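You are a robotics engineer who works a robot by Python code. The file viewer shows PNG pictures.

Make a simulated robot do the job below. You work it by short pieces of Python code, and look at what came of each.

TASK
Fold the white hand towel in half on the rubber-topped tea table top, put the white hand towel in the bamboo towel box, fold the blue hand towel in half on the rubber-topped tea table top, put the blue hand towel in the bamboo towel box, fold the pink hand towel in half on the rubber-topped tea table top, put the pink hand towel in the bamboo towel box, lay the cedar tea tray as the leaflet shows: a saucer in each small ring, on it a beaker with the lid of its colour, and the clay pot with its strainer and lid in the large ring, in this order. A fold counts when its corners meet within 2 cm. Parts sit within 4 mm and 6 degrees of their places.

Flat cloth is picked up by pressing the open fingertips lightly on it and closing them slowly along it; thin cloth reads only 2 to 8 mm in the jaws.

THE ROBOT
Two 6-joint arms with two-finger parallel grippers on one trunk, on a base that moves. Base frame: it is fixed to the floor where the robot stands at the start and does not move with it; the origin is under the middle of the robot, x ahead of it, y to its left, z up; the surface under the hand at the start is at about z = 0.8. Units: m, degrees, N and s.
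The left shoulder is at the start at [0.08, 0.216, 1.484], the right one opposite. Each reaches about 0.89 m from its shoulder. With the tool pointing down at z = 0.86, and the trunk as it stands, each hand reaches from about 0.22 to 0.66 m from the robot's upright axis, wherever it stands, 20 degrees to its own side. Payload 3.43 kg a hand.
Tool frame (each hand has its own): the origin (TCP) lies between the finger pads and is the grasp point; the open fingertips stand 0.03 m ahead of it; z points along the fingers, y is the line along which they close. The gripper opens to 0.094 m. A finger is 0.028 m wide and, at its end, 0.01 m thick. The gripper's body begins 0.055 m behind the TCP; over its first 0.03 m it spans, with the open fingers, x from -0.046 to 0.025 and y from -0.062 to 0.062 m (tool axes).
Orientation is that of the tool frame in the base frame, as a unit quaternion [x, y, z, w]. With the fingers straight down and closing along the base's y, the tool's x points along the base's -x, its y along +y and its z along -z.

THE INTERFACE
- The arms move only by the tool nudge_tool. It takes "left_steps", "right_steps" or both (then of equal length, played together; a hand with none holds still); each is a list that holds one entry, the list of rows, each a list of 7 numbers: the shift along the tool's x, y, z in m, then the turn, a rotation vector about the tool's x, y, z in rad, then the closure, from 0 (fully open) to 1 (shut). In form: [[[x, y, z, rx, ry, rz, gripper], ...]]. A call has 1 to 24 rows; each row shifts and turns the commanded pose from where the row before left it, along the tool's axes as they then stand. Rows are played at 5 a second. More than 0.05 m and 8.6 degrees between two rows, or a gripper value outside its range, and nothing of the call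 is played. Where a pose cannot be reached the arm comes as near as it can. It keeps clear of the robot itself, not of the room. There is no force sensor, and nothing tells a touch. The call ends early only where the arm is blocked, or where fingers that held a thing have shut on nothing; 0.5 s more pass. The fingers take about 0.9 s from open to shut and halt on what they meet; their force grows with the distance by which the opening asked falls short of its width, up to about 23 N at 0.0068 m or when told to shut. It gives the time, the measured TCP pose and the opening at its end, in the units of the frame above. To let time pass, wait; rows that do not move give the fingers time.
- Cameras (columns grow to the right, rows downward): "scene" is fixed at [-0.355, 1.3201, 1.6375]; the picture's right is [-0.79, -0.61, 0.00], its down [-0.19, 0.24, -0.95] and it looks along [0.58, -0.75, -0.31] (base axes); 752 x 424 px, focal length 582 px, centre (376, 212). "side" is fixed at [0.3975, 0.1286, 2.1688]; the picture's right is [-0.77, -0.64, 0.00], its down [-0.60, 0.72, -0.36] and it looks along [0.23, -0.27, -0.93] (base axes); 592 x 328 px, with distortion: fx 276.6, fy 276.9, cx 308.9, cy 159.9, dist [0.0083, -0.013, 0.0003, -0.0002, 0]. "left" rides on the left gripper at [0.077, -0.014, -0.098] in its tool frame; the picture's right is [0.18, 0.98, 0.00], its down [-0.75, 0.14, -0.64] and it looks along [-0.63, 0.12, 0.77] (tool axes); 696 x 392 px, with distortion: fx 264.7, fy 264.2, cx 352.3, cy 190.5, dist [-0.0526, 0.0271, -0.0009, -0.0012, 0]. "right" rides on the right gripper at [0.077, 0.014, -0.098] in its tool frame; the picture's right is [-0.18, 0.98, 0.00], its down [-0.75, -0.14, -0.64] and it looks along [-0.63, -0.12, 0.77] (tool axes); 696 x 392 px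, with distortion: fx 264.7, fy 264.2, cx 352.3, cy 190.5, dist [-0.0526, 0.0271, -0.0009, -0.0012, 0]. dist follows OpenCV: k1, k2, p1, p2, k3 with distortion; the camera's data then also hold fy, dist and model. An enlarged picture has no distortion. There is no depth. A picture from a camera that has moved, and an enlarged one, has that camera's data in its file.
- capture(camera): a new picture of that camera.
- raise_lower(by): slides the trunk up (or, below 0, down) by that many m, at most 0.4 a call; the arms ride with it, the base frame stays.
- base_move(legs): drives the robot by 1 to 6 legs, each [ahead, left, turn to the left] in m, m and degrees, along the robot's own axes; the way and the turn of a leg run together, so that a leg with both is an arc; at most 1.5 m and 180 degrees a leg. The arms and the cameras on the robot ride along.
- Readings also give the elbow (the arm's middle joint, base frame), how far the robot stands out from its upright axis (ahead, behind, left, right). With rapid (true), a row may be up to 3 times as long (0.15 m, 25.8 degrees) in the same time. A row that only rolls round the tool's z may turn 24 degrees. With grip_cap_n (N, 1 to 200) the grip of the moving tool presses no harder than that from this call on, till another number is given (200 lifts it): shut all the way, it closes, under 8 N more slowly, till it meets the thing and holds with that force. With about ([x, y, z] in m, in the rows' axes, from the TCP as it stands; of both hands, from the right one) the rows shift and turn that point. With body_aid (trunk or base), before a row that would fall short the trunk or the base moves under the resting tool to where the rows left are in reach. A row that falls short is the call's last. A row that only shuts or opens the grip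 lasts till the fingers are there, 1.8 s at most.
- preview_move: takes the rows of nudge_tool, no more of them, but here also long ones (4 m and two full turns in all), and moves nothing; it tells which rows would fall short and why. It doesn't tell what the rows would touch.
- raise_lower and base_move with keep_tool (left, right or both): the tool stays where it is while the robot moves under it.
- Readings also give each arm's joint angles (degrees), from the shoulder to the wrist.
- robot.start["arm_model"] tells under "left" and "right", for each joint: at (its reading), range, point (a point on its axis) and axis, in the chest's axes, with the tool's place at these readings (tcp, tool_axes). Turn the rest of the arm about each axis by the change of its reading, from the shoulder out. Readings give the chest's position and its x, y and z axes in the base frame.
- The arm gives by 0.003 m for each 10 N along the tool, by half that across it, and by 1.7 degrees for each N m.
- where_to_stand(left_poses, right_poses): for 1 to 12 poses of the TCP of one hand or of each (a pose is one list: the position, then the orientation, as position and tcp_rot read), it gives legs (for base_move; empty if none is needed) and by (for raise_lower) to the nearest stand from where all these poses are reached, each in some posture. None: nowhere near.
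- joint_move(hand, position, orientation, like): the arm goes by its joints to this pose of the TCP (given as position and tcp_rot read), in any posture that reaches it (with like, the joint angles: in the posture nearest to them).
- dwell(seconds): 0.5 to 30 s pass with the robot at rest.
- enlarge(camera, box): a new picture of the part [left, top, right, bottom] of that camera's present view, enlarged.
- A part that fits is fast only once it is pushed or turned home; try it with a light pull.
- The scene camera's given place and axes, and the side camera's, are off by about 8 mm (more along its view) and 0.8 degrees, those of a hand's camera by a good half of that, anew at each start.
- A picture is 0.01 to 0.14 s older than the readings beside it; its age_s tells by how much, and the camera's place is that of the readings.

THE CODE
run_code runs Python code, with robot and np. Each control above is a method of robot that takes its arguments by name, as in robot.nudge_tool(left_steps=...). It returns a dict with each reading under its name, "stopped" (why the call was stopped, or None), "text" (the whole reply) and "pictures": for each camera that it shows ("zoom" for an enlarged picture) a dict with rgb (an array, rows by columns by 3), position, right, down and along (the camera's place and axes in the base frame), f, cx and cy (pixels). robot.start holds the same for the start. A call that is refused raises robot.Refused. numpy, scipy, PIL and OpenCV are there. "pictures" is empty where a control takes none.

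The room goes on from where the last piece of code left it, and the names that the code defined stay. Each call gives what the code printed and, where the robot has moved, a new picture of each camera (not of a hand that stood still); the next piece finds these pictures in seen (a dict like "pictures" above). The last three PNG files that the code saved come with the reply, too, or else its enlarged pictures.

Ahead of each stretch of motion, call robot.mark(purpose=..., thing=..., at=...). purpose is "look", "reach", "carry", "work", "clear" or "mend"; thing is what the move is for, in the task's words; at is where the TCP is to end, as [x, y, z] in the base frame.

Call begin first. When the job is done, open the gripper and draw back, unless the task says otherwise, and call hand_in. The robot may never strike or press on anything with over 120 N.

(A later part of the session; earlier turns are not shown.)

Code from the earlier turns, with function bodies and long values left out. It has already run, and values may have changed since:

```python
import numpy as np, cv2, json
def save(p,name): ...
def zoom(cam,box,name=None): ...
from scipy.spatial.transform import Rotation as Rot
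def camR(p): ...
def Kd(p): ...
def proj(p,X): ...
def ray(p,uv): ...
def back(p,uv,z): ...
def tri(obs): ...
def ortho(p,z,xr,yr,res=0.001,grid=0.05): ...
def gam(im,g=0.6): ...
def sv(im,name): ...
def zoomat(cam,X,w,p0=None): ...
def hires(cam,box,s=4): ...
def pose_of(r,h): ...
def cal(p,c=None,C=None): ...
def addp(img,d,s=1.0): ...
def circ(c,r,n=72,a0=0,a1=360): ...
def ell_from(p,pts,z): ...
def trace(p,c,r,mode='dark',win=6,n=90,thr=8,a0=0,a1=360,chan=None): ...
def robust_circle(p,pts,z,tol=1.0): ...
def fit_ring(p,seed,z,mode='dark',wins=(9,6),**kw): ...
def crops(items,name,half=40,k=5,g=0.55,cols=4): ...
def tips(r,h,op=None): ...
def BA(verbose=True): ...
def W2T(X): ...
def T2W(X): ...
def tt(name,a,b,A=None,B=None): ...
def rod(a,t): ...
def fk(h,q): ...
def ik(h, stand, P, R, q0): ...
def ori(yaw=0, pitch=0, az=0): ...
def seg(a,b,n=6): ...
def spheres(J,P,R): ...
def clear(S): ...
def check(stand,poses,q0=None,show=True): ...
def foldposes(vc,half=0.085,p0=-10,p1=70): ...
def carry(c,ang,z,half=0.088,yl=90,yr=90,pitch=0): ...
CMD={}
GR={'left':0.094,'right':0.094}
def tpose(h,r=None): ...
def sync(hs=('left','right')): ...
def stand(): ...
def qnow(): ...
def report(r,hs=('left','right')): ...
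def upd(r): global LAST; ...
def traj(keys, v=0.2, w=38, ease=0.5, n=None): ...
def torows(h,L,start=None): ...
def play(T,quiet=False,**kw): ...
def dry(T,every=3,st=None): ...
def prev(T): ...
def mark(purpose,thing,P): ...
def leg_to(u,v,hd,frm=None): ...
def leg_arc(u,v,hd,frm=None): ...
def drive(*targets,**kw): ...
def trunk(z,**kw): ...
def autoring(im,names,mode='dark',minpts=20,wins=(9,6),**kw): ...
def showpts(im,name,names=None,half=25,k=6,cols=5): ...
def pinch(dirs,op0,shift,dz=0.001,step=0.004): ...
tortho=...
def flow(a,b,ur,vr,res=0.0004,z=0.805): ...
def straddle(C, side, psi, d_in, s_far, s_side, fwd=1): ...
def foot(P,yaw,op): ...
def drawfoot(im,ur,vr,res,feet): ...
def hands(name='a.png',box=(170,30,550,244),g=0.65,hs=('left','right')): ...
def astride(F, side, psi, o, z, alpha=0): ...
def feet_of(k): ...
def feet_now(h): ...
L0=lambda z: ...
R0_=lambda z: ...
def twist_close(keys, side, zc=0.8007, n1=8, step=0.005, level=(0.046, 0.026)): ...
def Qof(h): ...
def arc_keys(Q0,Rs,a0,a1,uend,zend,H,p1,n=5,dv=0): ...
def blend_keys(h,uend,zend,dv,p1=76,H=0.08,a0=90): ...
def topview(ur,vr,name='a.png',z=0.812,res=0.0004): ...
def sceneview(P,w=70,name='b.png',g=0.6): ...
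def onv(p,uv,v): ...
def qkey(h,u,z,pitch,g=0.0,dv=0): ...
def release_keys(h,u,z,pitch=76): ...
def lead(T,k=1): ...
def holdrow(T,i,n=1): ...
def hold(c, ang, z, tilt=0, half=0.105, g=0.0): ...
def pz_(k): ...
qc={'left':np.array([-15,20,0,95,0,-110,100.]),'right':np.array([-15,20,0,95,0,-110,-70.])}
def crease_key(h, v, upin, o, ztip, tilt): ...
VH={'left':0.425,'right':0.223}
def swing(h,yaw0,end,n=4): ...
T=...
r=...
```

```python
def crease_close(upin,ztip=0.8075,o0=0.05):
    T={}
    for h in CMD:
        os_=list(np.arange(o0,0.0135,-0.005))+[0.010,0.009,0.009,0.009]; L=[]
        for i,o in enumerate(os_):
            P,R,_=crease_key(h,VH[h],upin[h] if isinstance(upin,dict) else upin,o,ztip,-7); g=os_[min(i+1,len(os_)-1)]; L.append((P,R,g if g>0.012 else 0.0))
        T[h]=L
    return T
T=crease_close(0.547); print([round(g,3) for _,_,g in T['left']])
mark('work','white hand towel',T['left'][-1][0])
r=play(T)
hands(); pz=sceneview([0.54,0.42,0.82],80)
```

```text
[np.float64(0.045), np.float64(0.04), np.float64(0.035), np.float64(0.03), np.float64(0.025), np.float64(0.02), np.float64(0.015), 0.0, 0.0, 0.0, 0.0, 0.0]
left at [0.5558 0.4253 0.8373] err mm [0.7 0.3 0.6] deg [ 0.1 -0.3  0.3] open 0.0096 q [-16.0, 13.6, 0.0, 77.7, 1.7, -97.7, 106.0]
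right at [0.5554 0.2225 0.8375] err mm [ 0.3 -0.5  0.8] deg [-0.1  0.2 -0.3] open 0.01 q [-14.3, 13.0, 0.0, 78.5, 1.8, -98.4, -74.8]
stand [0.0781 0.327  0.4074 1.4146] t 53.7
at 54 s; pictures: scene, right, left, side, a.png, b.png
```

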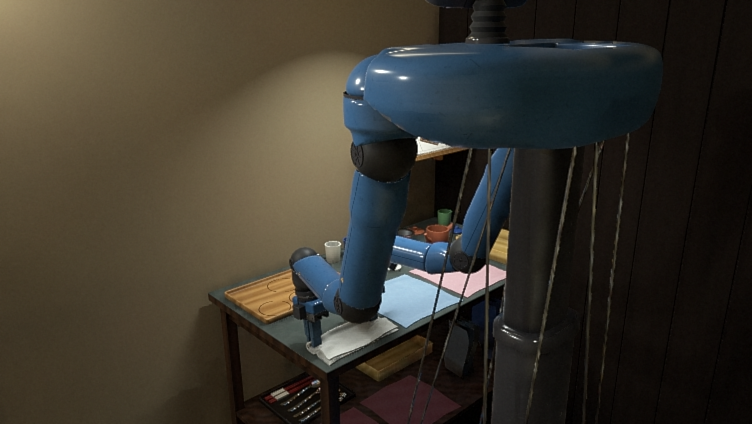

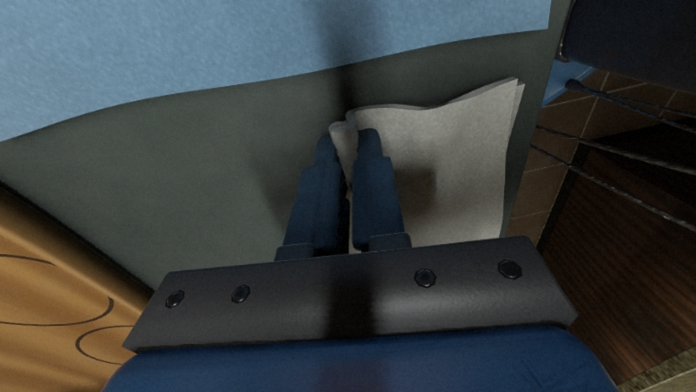

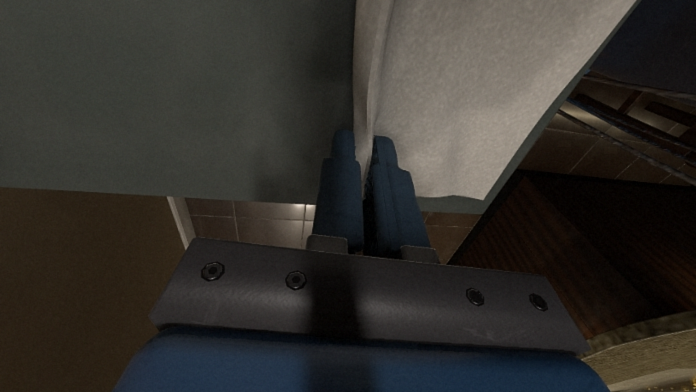

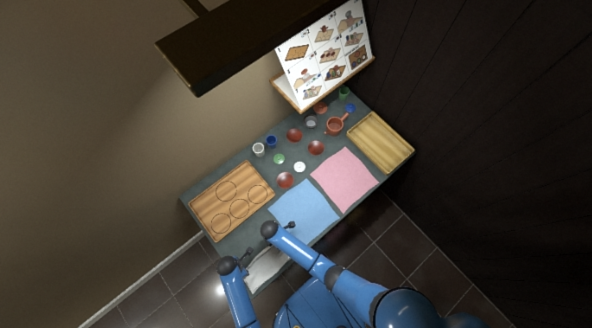

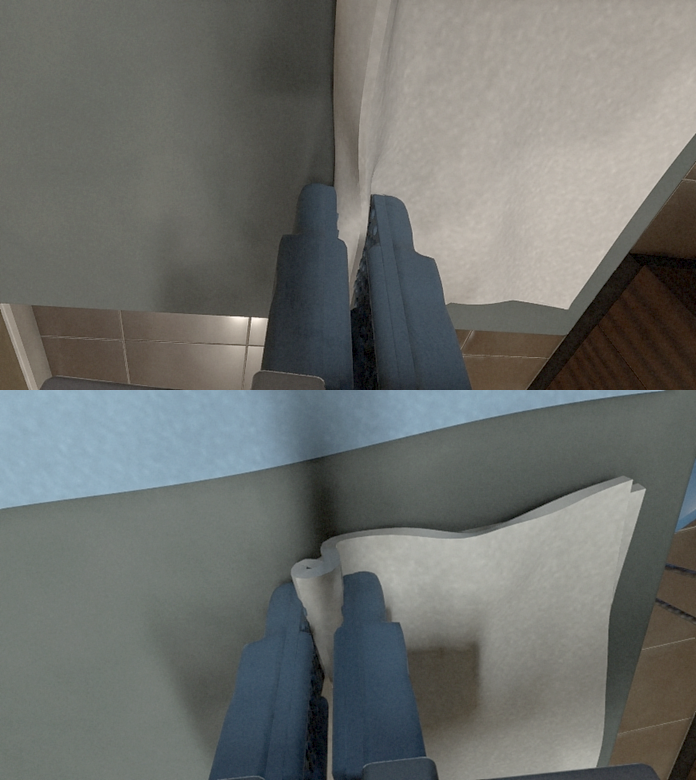

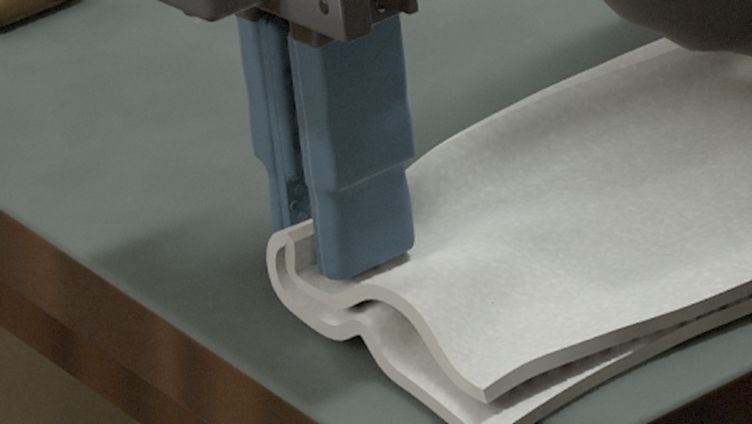

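```python
HALF=0.101
def keys_of(ks): return {h:[k[h] for k in ks] for h in('left','right')}
def lift_keys(vc,dv=0.075,zt=0.962):
    return keys_of([hold((0.54,vc),0,0.85,-3,HALF),hold((0.535,vc+0.3*dv),-10,0.92,6,HALF),hold((0.575,vc+dv),-32,zt,13,HALF)])
T=traj(lift_keys(0.324),v=0.12,w=28)
dry(T); prev(T)
mark('carry','white hand towel',[0.70,-0.53,0.85])
r=play(T)
hands(box=(100,0,600,280)); pz=sceneview([0.57,0.40,0.9],130)
```

```text
rows 12
l e0 [-16  13  79   2 -99 106] table 0.082 | r e0 [-14  12  80   2 -99 -75] table 0.082 | gap 0.048
l e0 [ -17    8   96    0 -105  104] table 0.143 | r e0 [ -16    6   99    0 -106  -71] table 0.143 | gap 0.048
l e0 [ -14    7  108    0 -108   91] table 0.196 | r e0 [ -23    4  112   -4 -110  -56] table 0.196 | gap 0.047
l e0 [  -7   12  106    5 -108   71] table 0.225 | r e0 [ -32    8  112  -11 -114  -35] table 0.223 | gap 0.045
l e0 [  -4   15  103    6 -106   64] table 0.231 | r e0 [ -35   10  110  -13 -114  -28] table 0.226 | gap 0.048
every row is in reach
left at [0.6225 0.4881 0.9915] err mm [-0.3 -0.2  0.3] deg [ 0.1  0.2 -0.1] open 0.009 q [-4.5, 15.3, 0.0, 102.7, 6.3, -106.6, 64.4]
right at [0.5157 0.3164 0.9918] err mm [-0.1 -0.5  0.6] deg [-0.1  0.1  0. ] open 0.009 q [-35.4, 9.9, 0.0, 110.3, -13.3, -114.6, -28.4]
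stand [0.0775 0.3268 0.4074 1.4146] t 56.7
at 58 s; pictures: scene, right, left, side, a.png, b.png
```

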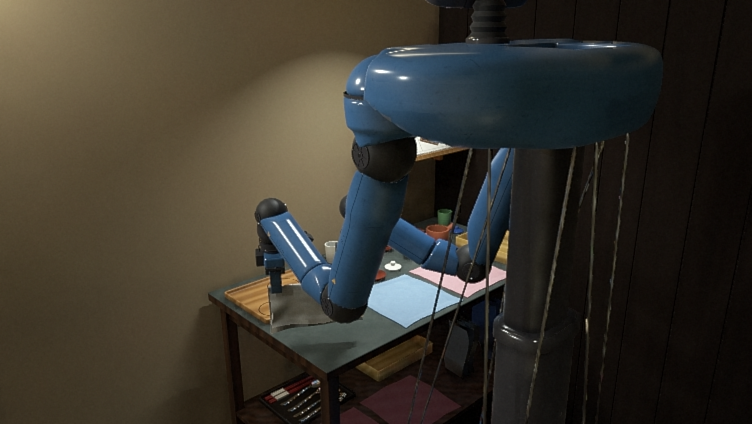

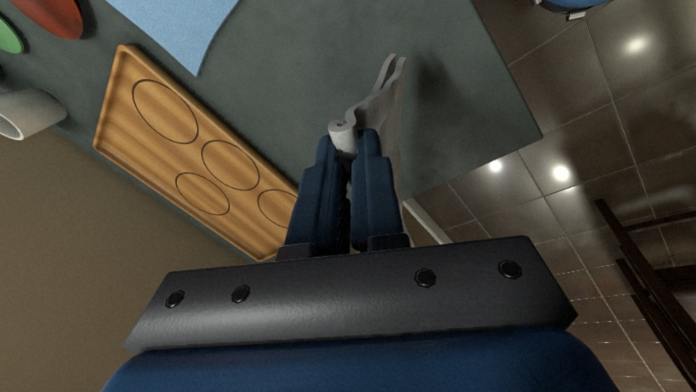

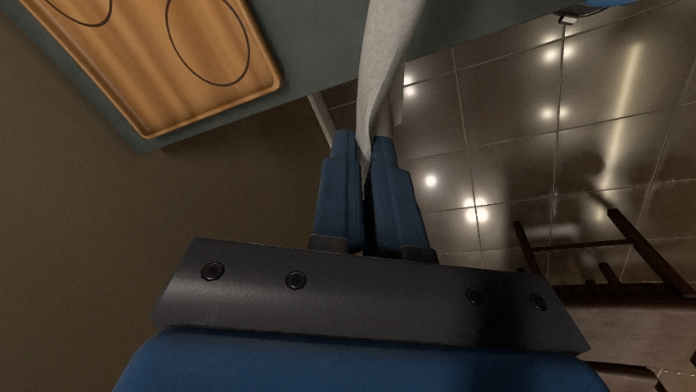

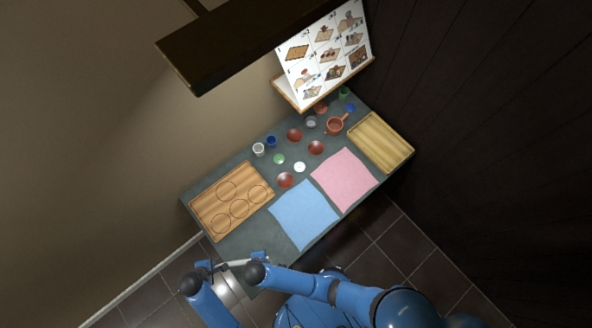

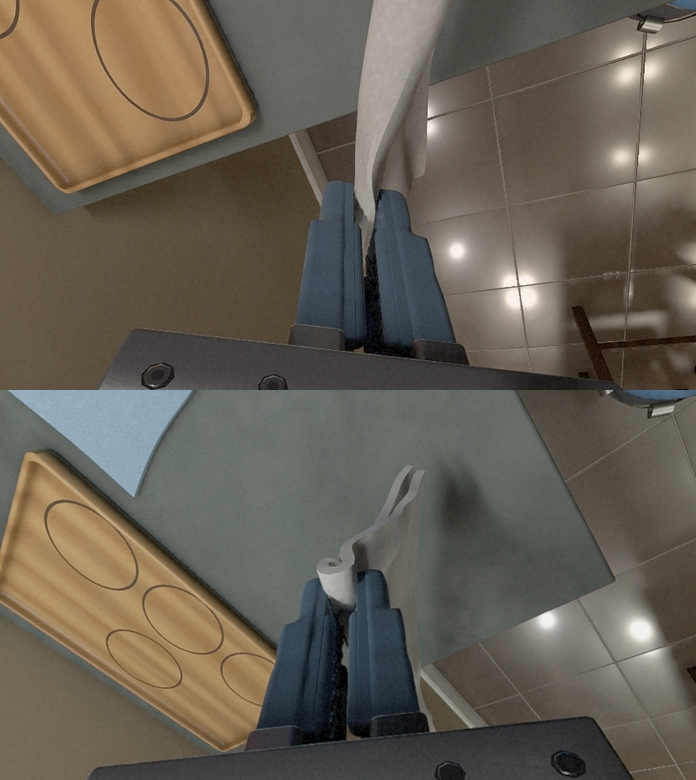

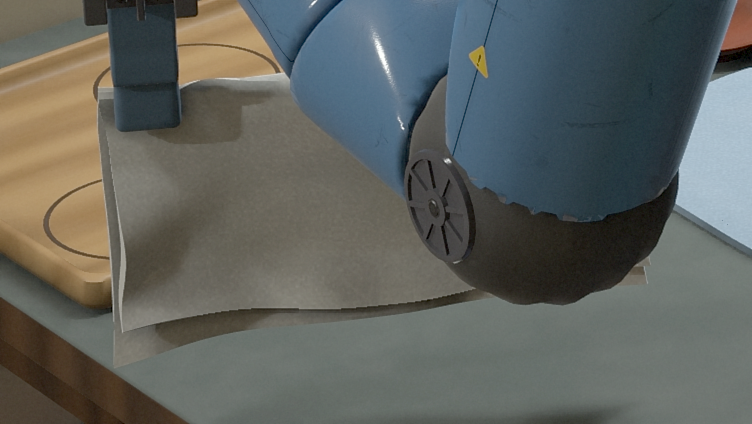

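```python
def onplane(p,uv,P0,n):
    o=W2T(p['position']); d=W2T(ray(p,uv)); t=((np.array(P0)-o)@n)/(d@n); return o+d*t[:,None]
Pl,Rl=tpose('left'); tipl=Pl+Rl.apply([0,0,0.03]); nn=Rot.from_euler('z',-32,degrees=True).apply([1,0,0])
print(tipl, onplane(pz,[(114,367),(122,332),(648,285),(650,262),(100,90)],tipl,nn))
pr_=cal(zoom('right',(100,0,600,280)),'right')
print(tri([(pz,(648,285)),(pr_,(412,76))])[0].round(4), W2T(tri([(pz,(648,285)),(pr_,(412,76))])[0]),tri([(pz,(648,285)),(pr_,(412,76))])[1])
def ride(st):
    s=stand(); Rr=Rot.from_euler('z',st[2]-s[2],degrees=True)
    return {h:(Rr.apply(CMD[h][0]-[s[0],s[1],0])+[st[0],st[1],0],Rr*CMD[h][1]) for h in CMD}
def arcpath(a,b,n=6):
    l=leg_arc(*b,frm=a); out=[]; p=np.array(a[:2],float); hd=a[2]
    for i in range(60):
        p=p+Rot.from_euler('z',hd+l[2]/120,degrees=True).apply([l[0]/60,l[1]/60,0])[:2]; hd+=l[2]/60
        if (i+1)%(60//n)==0: out.append((p[0],p[1],hd))
    return out
def basepts(st):
    B=np.array([[0.225,0,0]]+[[r*np.cos(np.radians(s*a)),r*np.sin(np.radians(s*a)),0] for s in(1,-1) for a,r in((42,0.30),(52,0.335),(62,0.346),(75,0.31))]+[[-0.345,0,0],[-0.32,0.1,0],[-0.32,-0.1,0]])
    return Rot.from_euler('z',st[2],degrees=True).apply(B)+[st[0],st[1],0]
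BOXST=(0.095,-0.255,-35)
for st in arcpath(stand()[:3],BOXST):
    k=ride(st); B=basepts(st); print(np.round(st,3),'base u max %.3f v min %.3f'%(B[:,0].max(),B[:,1].min()),k['left'][0],k['right'][0],end=' '); check((*st,1.4146),[k],qnow())
```

```text
[0.6281 0.4845 0.9622] [[0.6406 0.5044 0.8329]
 [0.638  0.5004 0.8506]
 [0.5074 0.2914 0.8479]
 [0.5068 0.2904 0.86  ]
 [0.6392 0.5022 0.9738]]
[0.5399 0.2137 0.857 ] [0.4957 0.3025 0.857 ] [0.0006820117810562061, 0.0006820117810561195]
[ 0.105  0.232 -5.494] base u max 0.347 v min -0.087 [0.6645 0.3368 0.9912] [0.5404 0.1774 0.9912] l e0 [  -4   15  103    6 -106   64] table 0.226 | r e0 [ -35   10  110  -13 -114  -28] table 0.226 | gap 0.048
[  0.124   0.135 -11.395] base u max 0.382 v min -0.196 [0.6903 0.182  0.9912] [0.5505 0.0362 0.9912] l e0 [  -4   15  103    6 -106   64] table 0.218 | r e0 [ -35   10  110  -13 -114  -28] table 0.226 | gap 0.048
[  0.132   0.037 -17.296] base u max 0.407 v min -0.303 [0.7001 0.0252 0.9912] [ 0.5461 -0.1054  0.9912] l e0 [  -4   15  103    6 -106   64] shelf 0.205 | r e0 [ -35   10  110  -13 -114  -28] table 0.226 | gap 0.048
[  0.129  -0.061 -23.198] base u max 0.423 v min -0.406 [ 0.6938 -0.1316  0.9912] [ 0.5271 -0.2458  0.9912] l e0 [  -4   15  103    6 -106   64] shelf 0.115 | r e0 [ -35   10  110  -13 -114  -28] table 0.226 | gap 0.048
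[  0.117  -0.159 -29.099] base u max 0.426 v min -0.505 [ 0.6713 -0.2871  0.9912] [ 0.4938 -0.3834  0.9912] l e0 [  -4   15  103    6 -106   64] shelf 0.132 | r e0 [ -35   10  110  -13 -114  -28] wallR 0.190 | gap 0.048
[  0.095  -0.255 -35.   ] base u max 0.415 v min -0.598 [ 0.633  -0.4393  0.9912] [ 0.4465 -0.5169  0.9912] l e0 [  -4   15  103    6 -106   64] wallR 0.154 | r e0 [ -35   10  110  -13 -114  -28] wallR 0.077 | gap 0.048
at 58 s; pictures: 231_zoom.png
```

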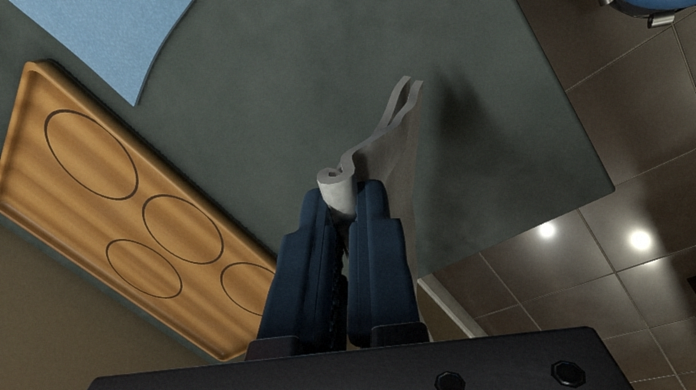

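```python
r=drive(BOXST); print({h:CMD[h][0] for h in CMD},r['left_opening'],r['right_opening'])
hands(box=(100,0,600,280)); ps=topview((0.38,0.80),(-0.66,-0.3),'c.png',0.83,0.0006); pz=sceneview([0.57,-0.47,0.87],110)
```

```text
legs [[0.193, -0.559, -35.407]] stand [  0.095   -0.2543 -35.1352   1.4146] [0.0484, -0.269, -45.1] t 61.5
{'left': array([ 0.6325, -0.4393,  0.9913]), 'right': array([ 0.4457, -0.517 ,  0.9918])} 0.0056 0.0088
at 63 s; pictures: scene, right, left, side, a.png, c.png, b.png
```

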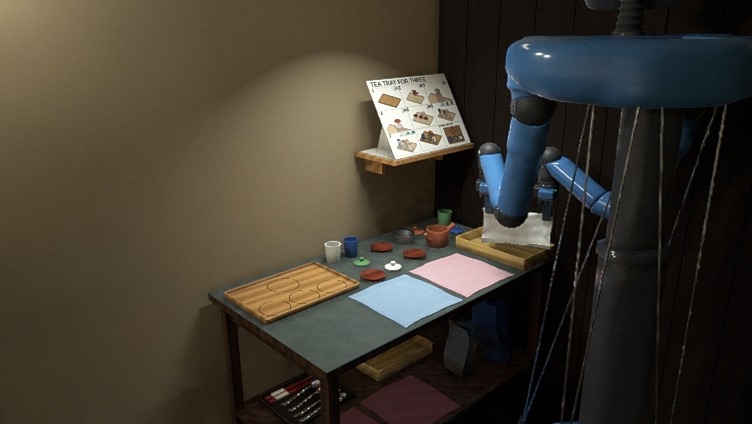

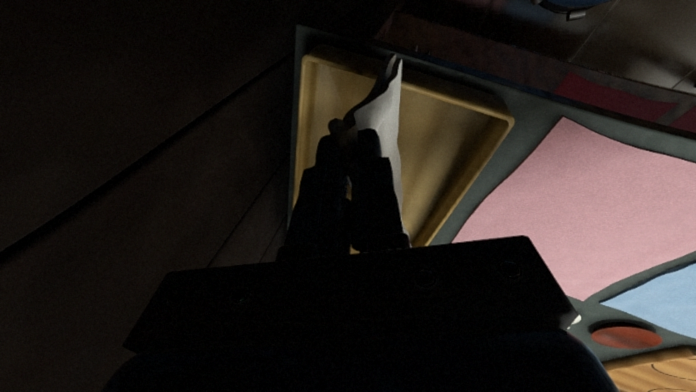

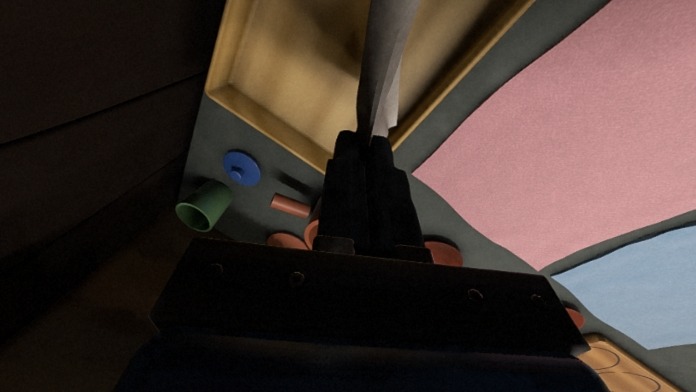

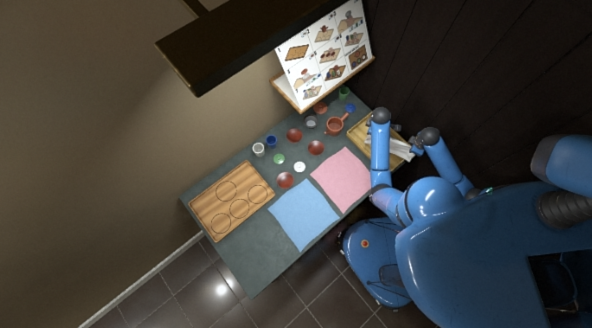

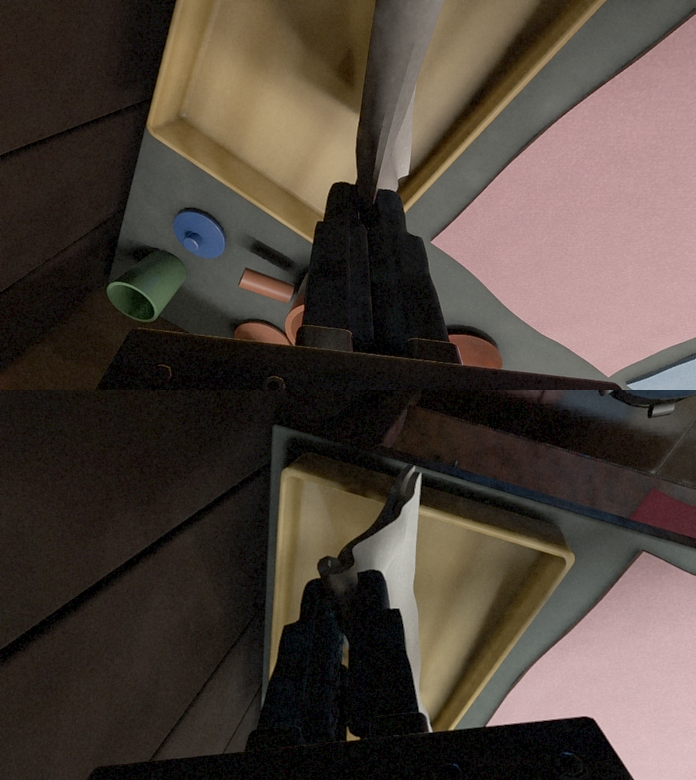

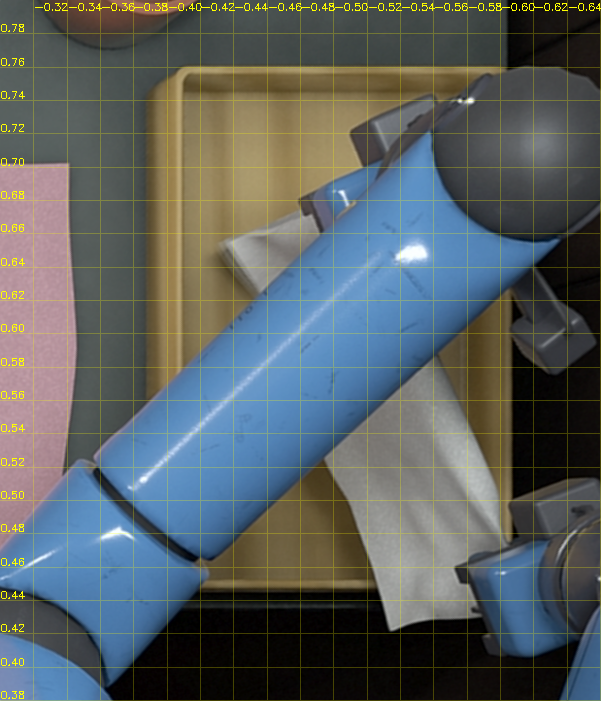

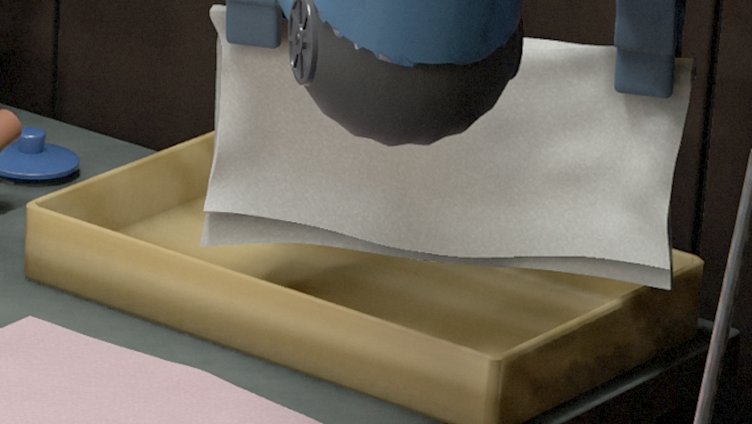

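```python
def lay_keys(ve,zf,zt=0.958):
    # ve: where the free edge is to lie; zf: height of what it lies on
    return keys_of([hold((0.598,ve-0.022),-86,zt,9,HALF),hold((0.60,ve-0.020),-90,min(zt-0.005,zf+0.114),8,HALF),hold((0.60,ve-0.063),-90,zf+0.089,10,HALF),hold((0.60,ve-0.098),-90,zf+0.054,13,HALF),hold((0.60,ve-0.113),-90,zf+0.018,15,HALF)])
T=traj(lay_keys(-0.432,0.806),v=0.1,w=28)
dry(T,2); prev(T)
```

```text
rows 16
l e0 [  -4   16  101    6 -106   63] wallR 0.153 | r e0 [ -36   11  109  -13 -115  -27] wallR 0.081 | gap 0.048
l e0 [  -1   21   94    7 -106   53] shelf 0.130 | r e1 [ -39   16  102  -12 -115  -16] wallR 0.100 | gap 0.047
l e0 [   0   26   87    7 -106   43] shelf 0.104 | r e2 [ -41   20   96  -10 -115   -4] wallR 0.100 | gap 0.040
l e0 [   0   26   80    7 -102   38] shelf 0.097 | r e0 [ -42   19   91   -9 -111    3] wallR 0.100 | gap 0.026
l e0 [ -2  28  73   7 -96  38] shelf 0.096 | r e0 [ -40   18   88   -9 -107    2] wallR 0.100 | gap 0.025
l e0 [ -4  31  64   8 -88  39] wallR 0.084 | r e0 [ -37   18   85  -11 -103   -1] wallR 0.084 | gap 0.032
l e0 [ -5  34  54  10 -80  39] wallR 0.064 | r e0 [-35  17  80 -13 -97  -2] wallR 0.064 | gap 0.037
l e0 [ -6  36  45  12 -71  38] box 0.046 | r e0 [-34  17  75 -15 -92  -1] box 0.046 | gap 0.043
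l e0 [ -6  37  43  12 -70  38] box 0.041 | r e0 [-34  18  74 -15 -91  -1] box 0.041 | gap 0.044
every row is in reach
at 63 s; pictures: scene, side
```

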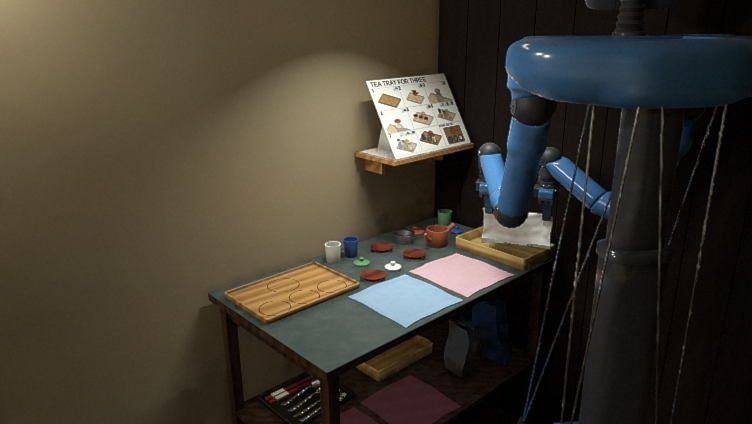

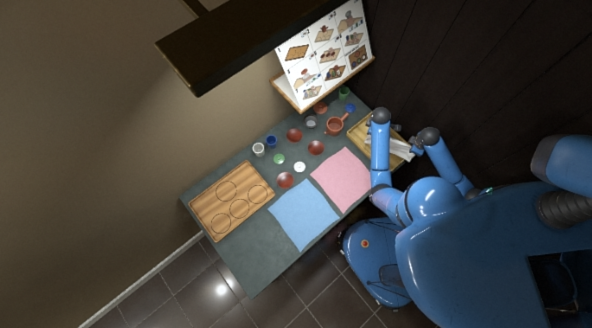

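```python
mark('carry','white hand towel',T['left'][-1][0])
r=play(T)
hands(box=(100,0,600,280),g=0.5); ps=topview((0.42,0.78),(-0.64,-0.36),'c.png',0.815,0.0005); pz=sceneview([0.6,-0.5,0.83],110)
```

```text
left at [ 0.7013 -0.5367  0.8532] err mm [0.3 0.6 0.2] deg [ 0.1 -0.1 -0.1] open 0.0056 q [-5.8, 36.6, 0.0, 42.9, 11.9, -69.9, 37.7]
right at [ 0.4987 -0.5367  0.8534] err mm [-0.3  0.5  0.4] deg [ 0.1 -0.2  0.1] open 0.0082 q [-34.0, 17.3, 0.0, 74.4, -14.9, -91.1, -1.6]
stand [  0.0953  -0.2529 -35.119    1.4146] t 66.6
at 67 s; pictures: scene, right, left, side, a.png, c.png, b.png
```

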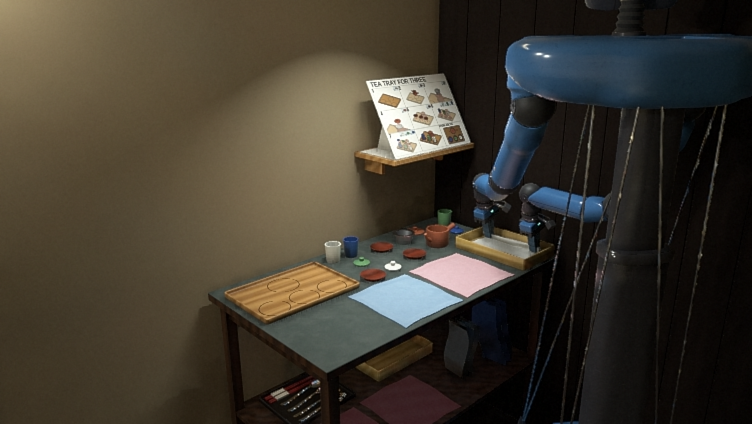

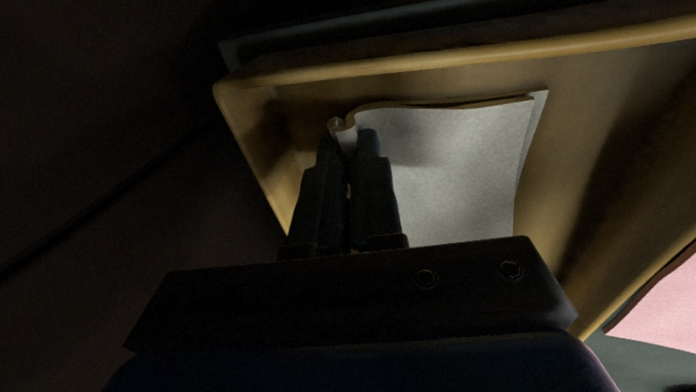

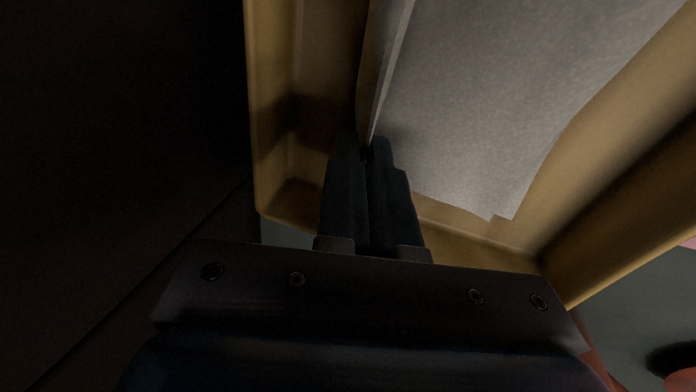

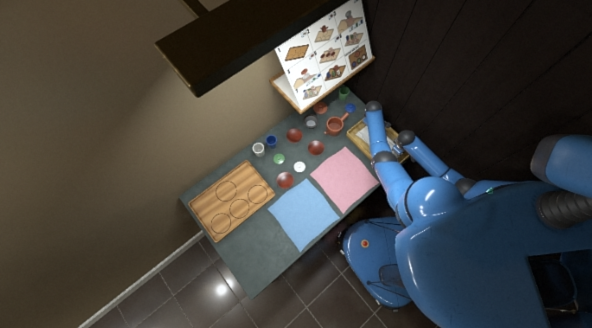

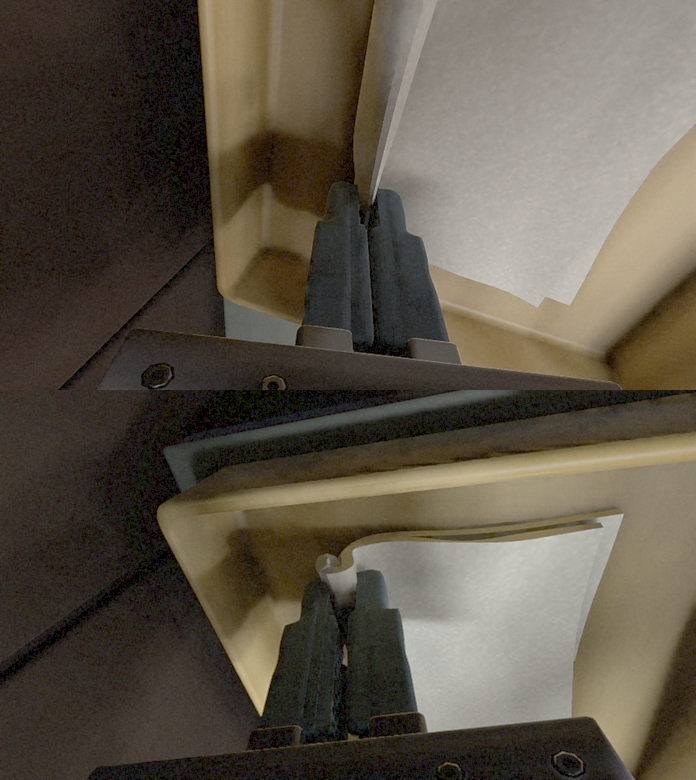

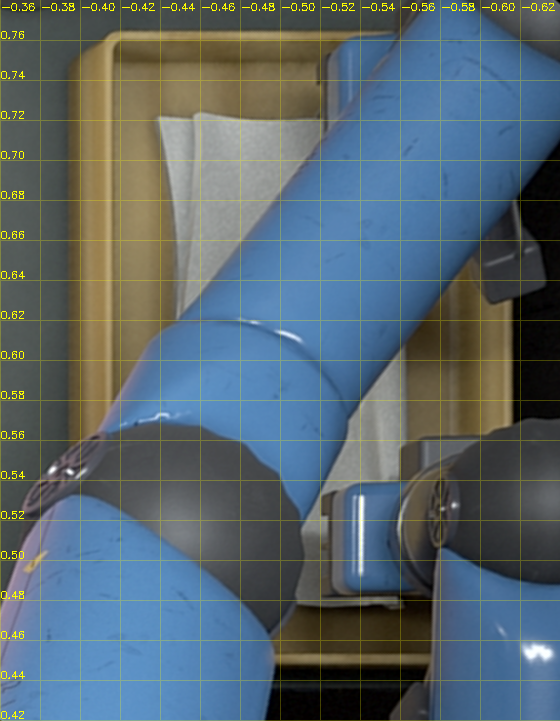

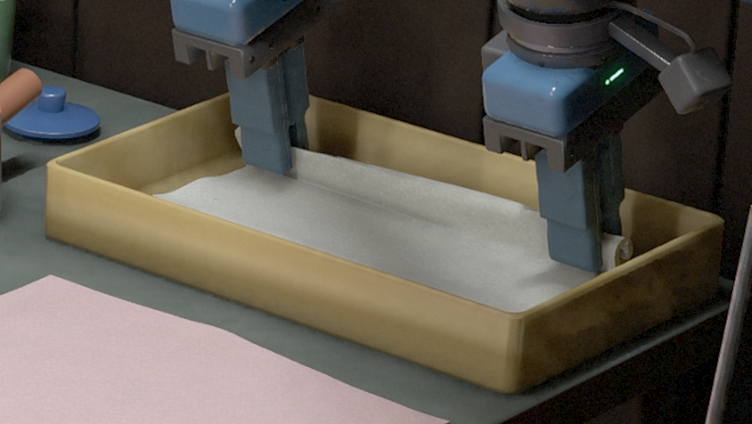

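```python
def let_go(op=0.032,up=0.11,back=0.02,wait=2):
    T={}
    for h in CMD:
        P,R=CMD[h]; T[h]=[(P,R,op)]
    return T
P_={h:CMD[h] for h in CMD}
T=traj({h:[(P_[h][0]+[0,0.008,0.035],P_[h][1],0.032),(P_[h][0]+[0,0.04,0.115],ori(0,8,-90),0.032)] for h in CMD},v=0.14,ease=0.4)
T={h:[(P_[h][0],P_[h][1],0.032)]+[(p,R,0.032) for p,R,_ in L] for h,L in T.items()}
dry(T,4)
mark('clear','white hand towel',T['left'][-1][0])
r=play(T)
pl=hires('left',[100,0,600,260],2); pr=hires('right',[100,0,620,260],2)
sv(np.hstack([tortho(cal(p),0.814,(0.44,0.77),(-0.61,-0.39),0.0005,g=0.5) for p in(pl,pr)]),'a.png')
ps=topview((0.42,0.78),(-0.64,-0.36),'c.png',0.815,0.0005); pz=sceneview([0.6,-0.5,0.83],110)
```

```text
rows 8
l e0 [ -6  37  42  12 -70  38] box 0.041 | r e0 [-34  17  74 -15 -91  -1] box 0.041 | gap 0.045
l e0 [ -5  33  63   9 -88  41] wallR 0.069 | r e0 [ -35   18   86  -12 -104   -3] wallR 0.069 | gap 0.035
l e0 [ -5  32  72   6 -99  41] wallR 0.084 | r e0 [ -36   19   93   -9 -112   -2] wallR 0.084 | gap 0.035
left at [ 0.7011 -0.4959  0.9681] err mm [0.1 1.3 0.1] deg [-0.1  0.   0.1] open 0.0316 q [-4.5, 32.1, 0.0, 72.5, 6.2, -99.4, 41.0]
right at [ 0.4997 -0.4963  0.9679] err mm [ 0.7  0.9 -0.1] deg [-0.  -0.1 -0.2] open 0.0322 q [-36.1, 19.3, 0.0, 93.0, -8.7, -112.2, -2.1]
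stand [  0.0955  -0.2528 -35.119    1.4146] t 73.5
at 73 s; pictures: scene, right, left, side, a.png, c.png, b.png
```

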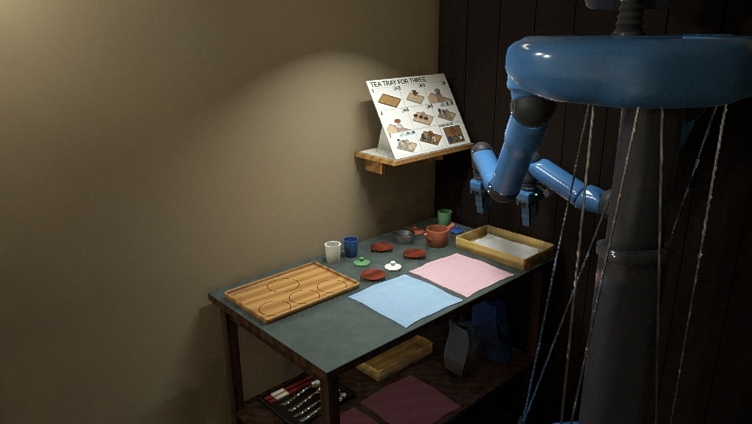

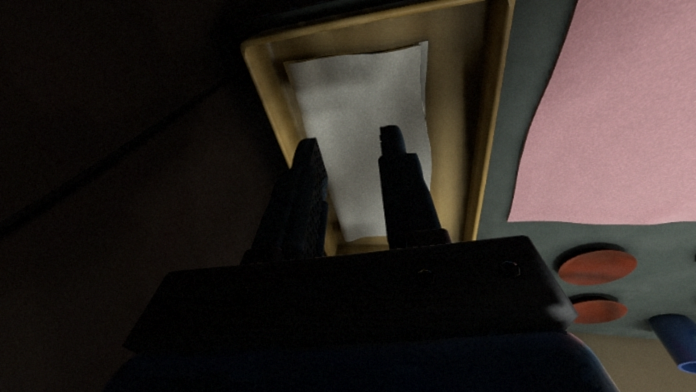

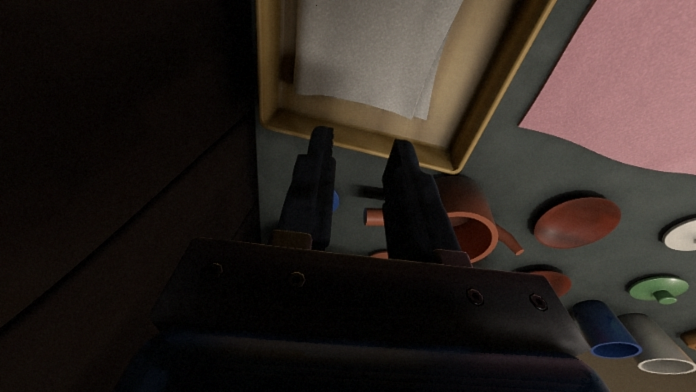

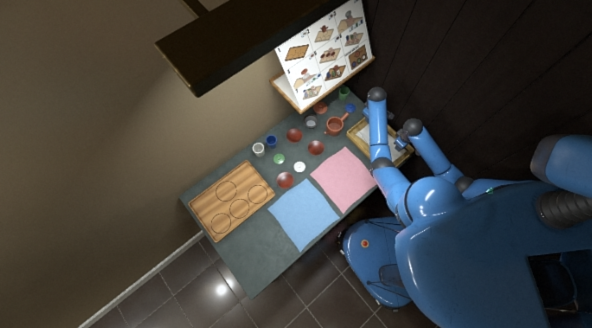

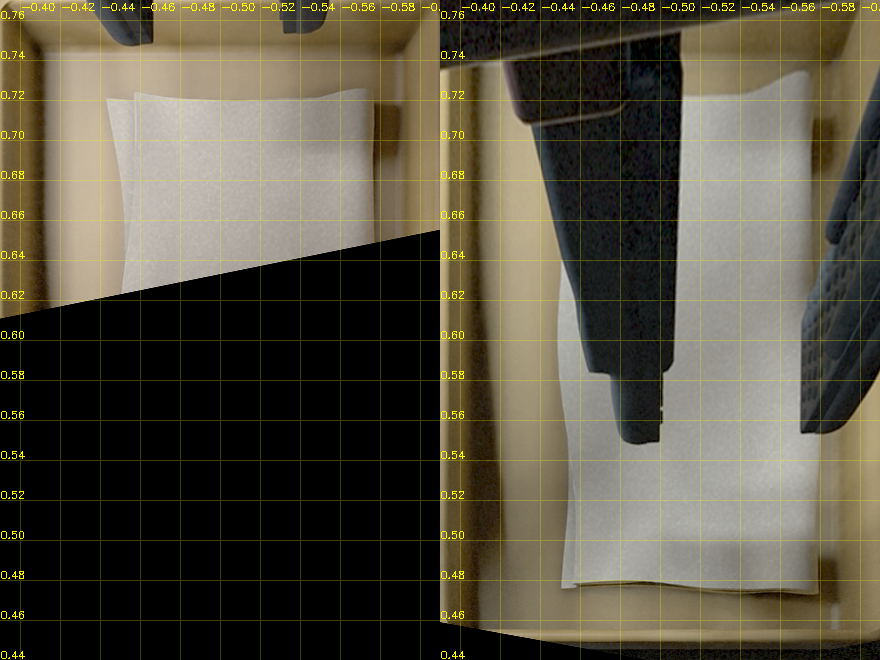

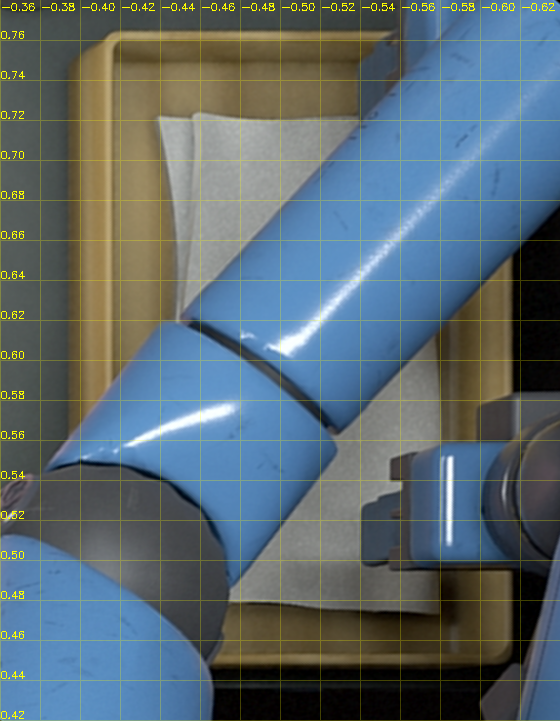

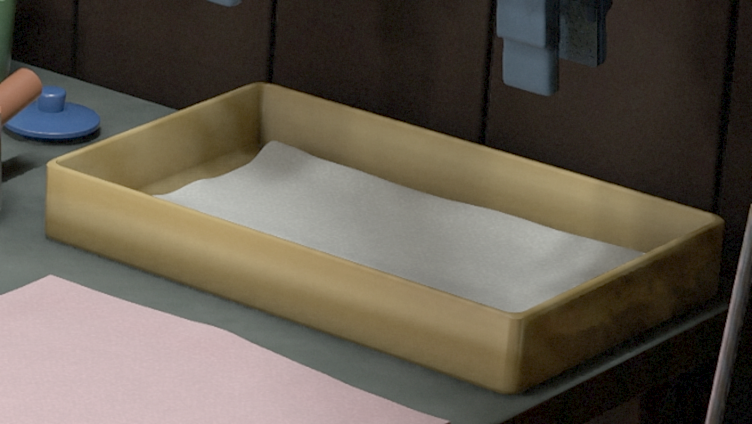

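```python
def tipkey(u,v,z,tilt=15,o=0.032):
    R=ori(0,tilt,-90); return (np.array([u,v,z])-R.apply([0,o/2+0.008,0.03]),R,o)
T=traj({'left':[tipkey(0.703,-0.482,0.85),tipkey(0.703,-0.485,0.8135)]},v=0.12,ease=0.5)
dry(T,3)
mark('mend','white hand towel',T['left'][-1][0])
r=play(T); print(np.array(feet_now('left')).round(4).reshape(-1,3).tolist())
pl=hires('left',[200,60,640,300],2); sv(tortho(cal(pl),0.814,(0.62,0.77),(-0.61,-0.39),0.0003,g=0.5),'a.png')
```

```text
rows 8
l e0 [ -5  32  72   7 -98  41] wallR 0.085 | r e0 [ -36   19   93   -9 -112   -2] wallR 0.084 | gap 0.037
l e0 [ -3  30  65  10 -87  38] wallR 0.092 | r e0 [ -36   19   93   -9 -112   -2] wallR 0.084 | gap 0.048
l e0 [ -3  31  53  12 -75  36] box 0.042 | r e0 [ -36   19   93   -9 -112   -2] wallR 0.084 | gap 0.043
l e0 [ -3  31  51  12 -74  35] box 0.037 | r e0 [ -36   19   93   -9 -112   -2] wallR 0.084 | gap 0.042
left at [ 0.7037 -0.4996  0.8494] err mm [0.7 0.8 0.7] deg [ 0.   0.1 -0. ] open 0.0316 q [-2.6, 31.3, 0.0, 51.5, 12.4, -74.0, 35.2]
stand [  0.0953  -0.2528 -35.119    1.4146] t 75.4
[[0.6897, -0.4921, 0.8164], [0.7177, -0.4921, 0.8163], [0.7177, -0.4825, 0.8137], [0.6897, -0.4824, 0.8138], [0.6896, -0.5226, 0.8245], [0.7176, -0.5227, 0.8245], [0.7176, -0.5323, 0.8271], [0.6896, -0.5323, 0.8271]]
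at 75 s; pictures: scene, left, side, a.png
```

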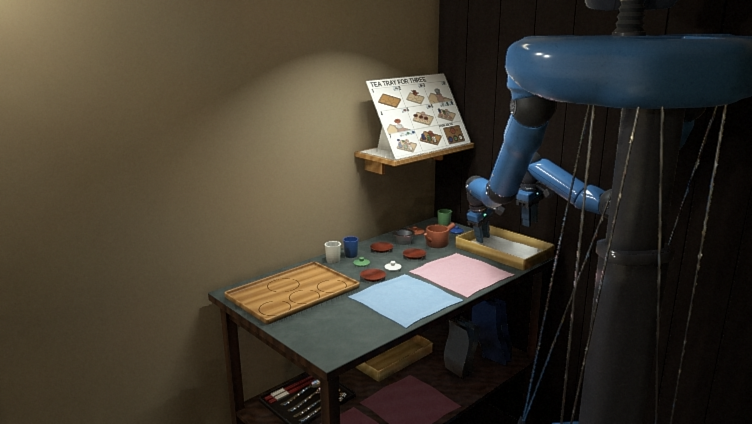

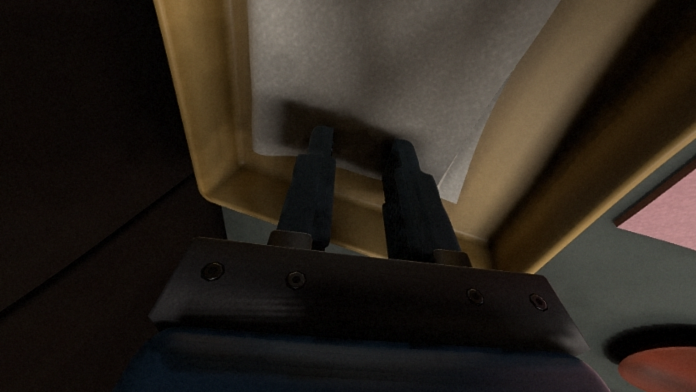

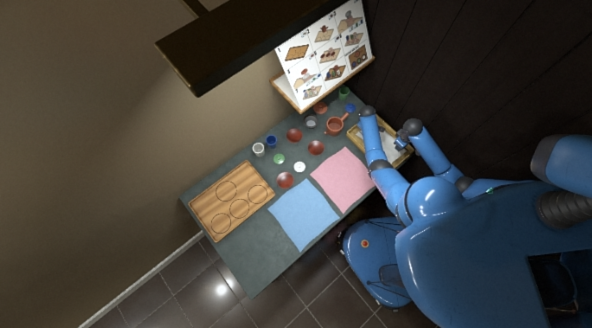

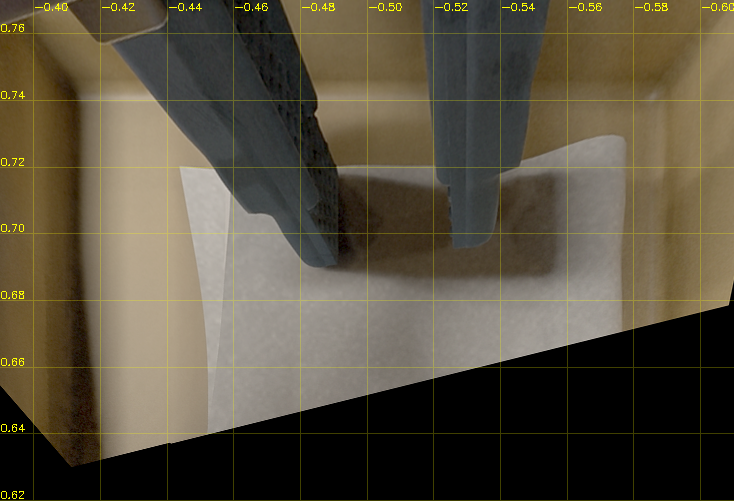

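```python
r=play(traj({'left':[tipkey(0.7025,-0.481,0.8125),tipkey(0.7025,-0.471,0.8125)]},v=0.025,ease=0.2))
pl=hires('left',[200,60,640,300],2); sv(tortho(cal(pl),0.814,(0.62,0.77),(-0.61,-0.39),0.0003,g=0.5),'a.png')
ps=topview((0.62,0.78),(-0.55,-0.38),'c.png',0.815,0.0003)
```

```text
left at [ 0.7031 -0.4858  0.8485] err mm [0.6 0.6 0.8] deg [ 0.   0.1 -0. ] open 0.0314 q [-1.4, 29.2, 0.0, 54.9, 12.5, -75.4, 34.3]
stand [  0.0952  -0.2529 -35.1271   1.4146] t 76.4
at 76 s; pictures: scene, left, side, a.png, c.png
```

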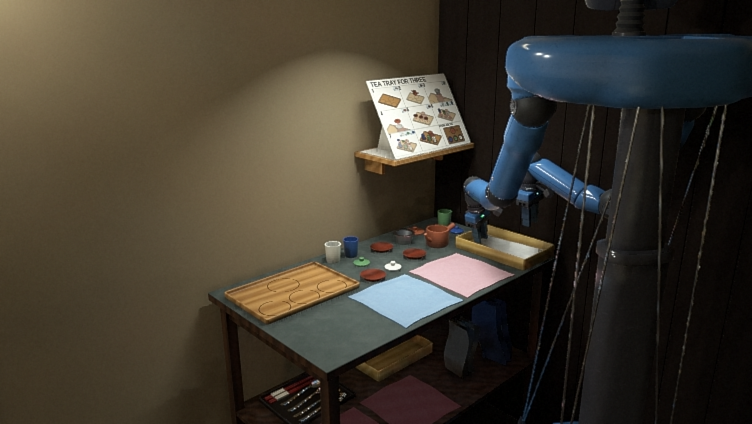

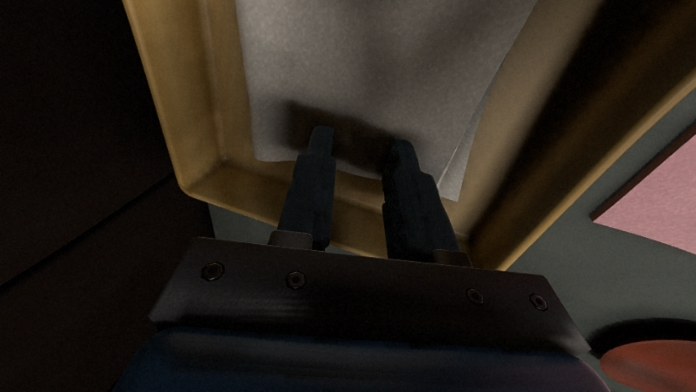

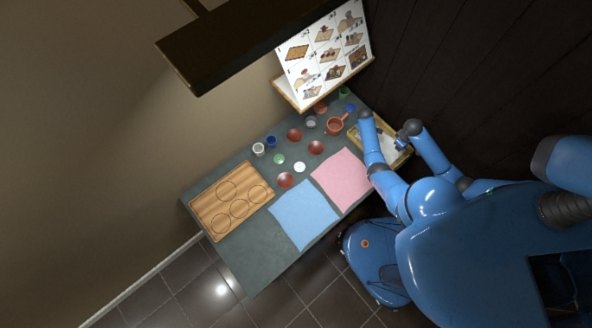

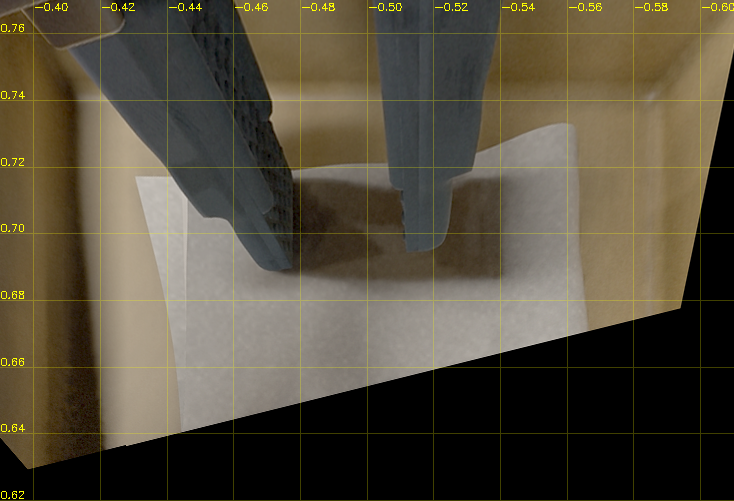

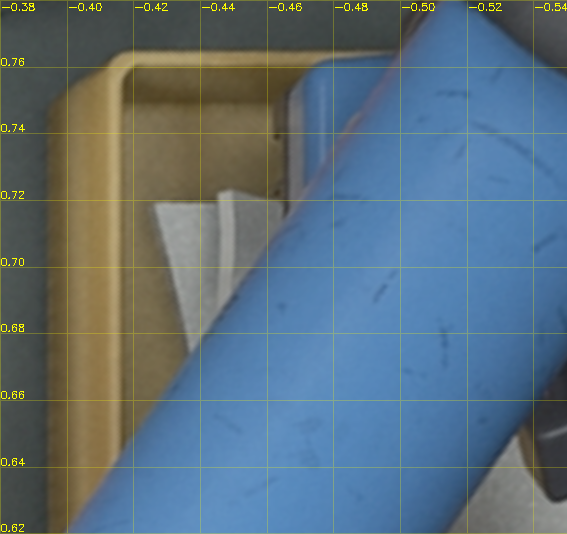

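```python
def flatkey(u,v,z,tilt=6): 
    R=ori(0,tilt,-90); return (np.array([u,v,z])-R.apply([0,0,0.03]),R,0.0)
k0=tipkey(0.7025,-0.472,0.835)
T=traj({'left':[k0,flatkey(0.705,-0.53,0.845),flatkey(0.705,-0.545,0.832),flatkey(0.705,-0.535,0.8175)]},v=0.06,ease=0.3)
dry(T,5)
mark('mend','white hand towel',T['left'][-1][0])
r=play(T)
pl=hires('left',[200,60,640,300],2); sv(tortho(cal(pl),0.814,(0.62,0.77),(-0.61,-0.39),0.0003,g=0.5),'a.png')
ps=topview((0.62,0.78),(-0.55,-0.38),'c.png',0.815,0.0003)
```

```text
rows 10
l e0 [ -2  29  56  12 -76  35] box 0.042 | r e0 [ -36   19   93   -9 -112   -2] wallR 0.084 | gap 0.050
l e0 [ -7  39  43   5 -78  41] wallR 0.053 | r e0 [ -36   19   93   -9 -112   -2] wallR 0.084 | gap 0.027
l e0 [ -8  45  28   5 -68  41] box 0.043 | r e0 [ -36   19   93   -9 -112   -2] wallR 0.084 | gap 0.019
left at [ 0.7054 -0.5311  0.8478] err mm [0.4 0.8 0.5] deg [-0.3  0.1  0. ] open 0.0 q [-7.4, 43.9, 0.0, 29.4, 5.1, -69.1, 40.8]
stand [  0.0953  -0.253  -35.123    1.4146] t 79.0
at 79 s; pictures: scene, left, side, a.png, c.png
```

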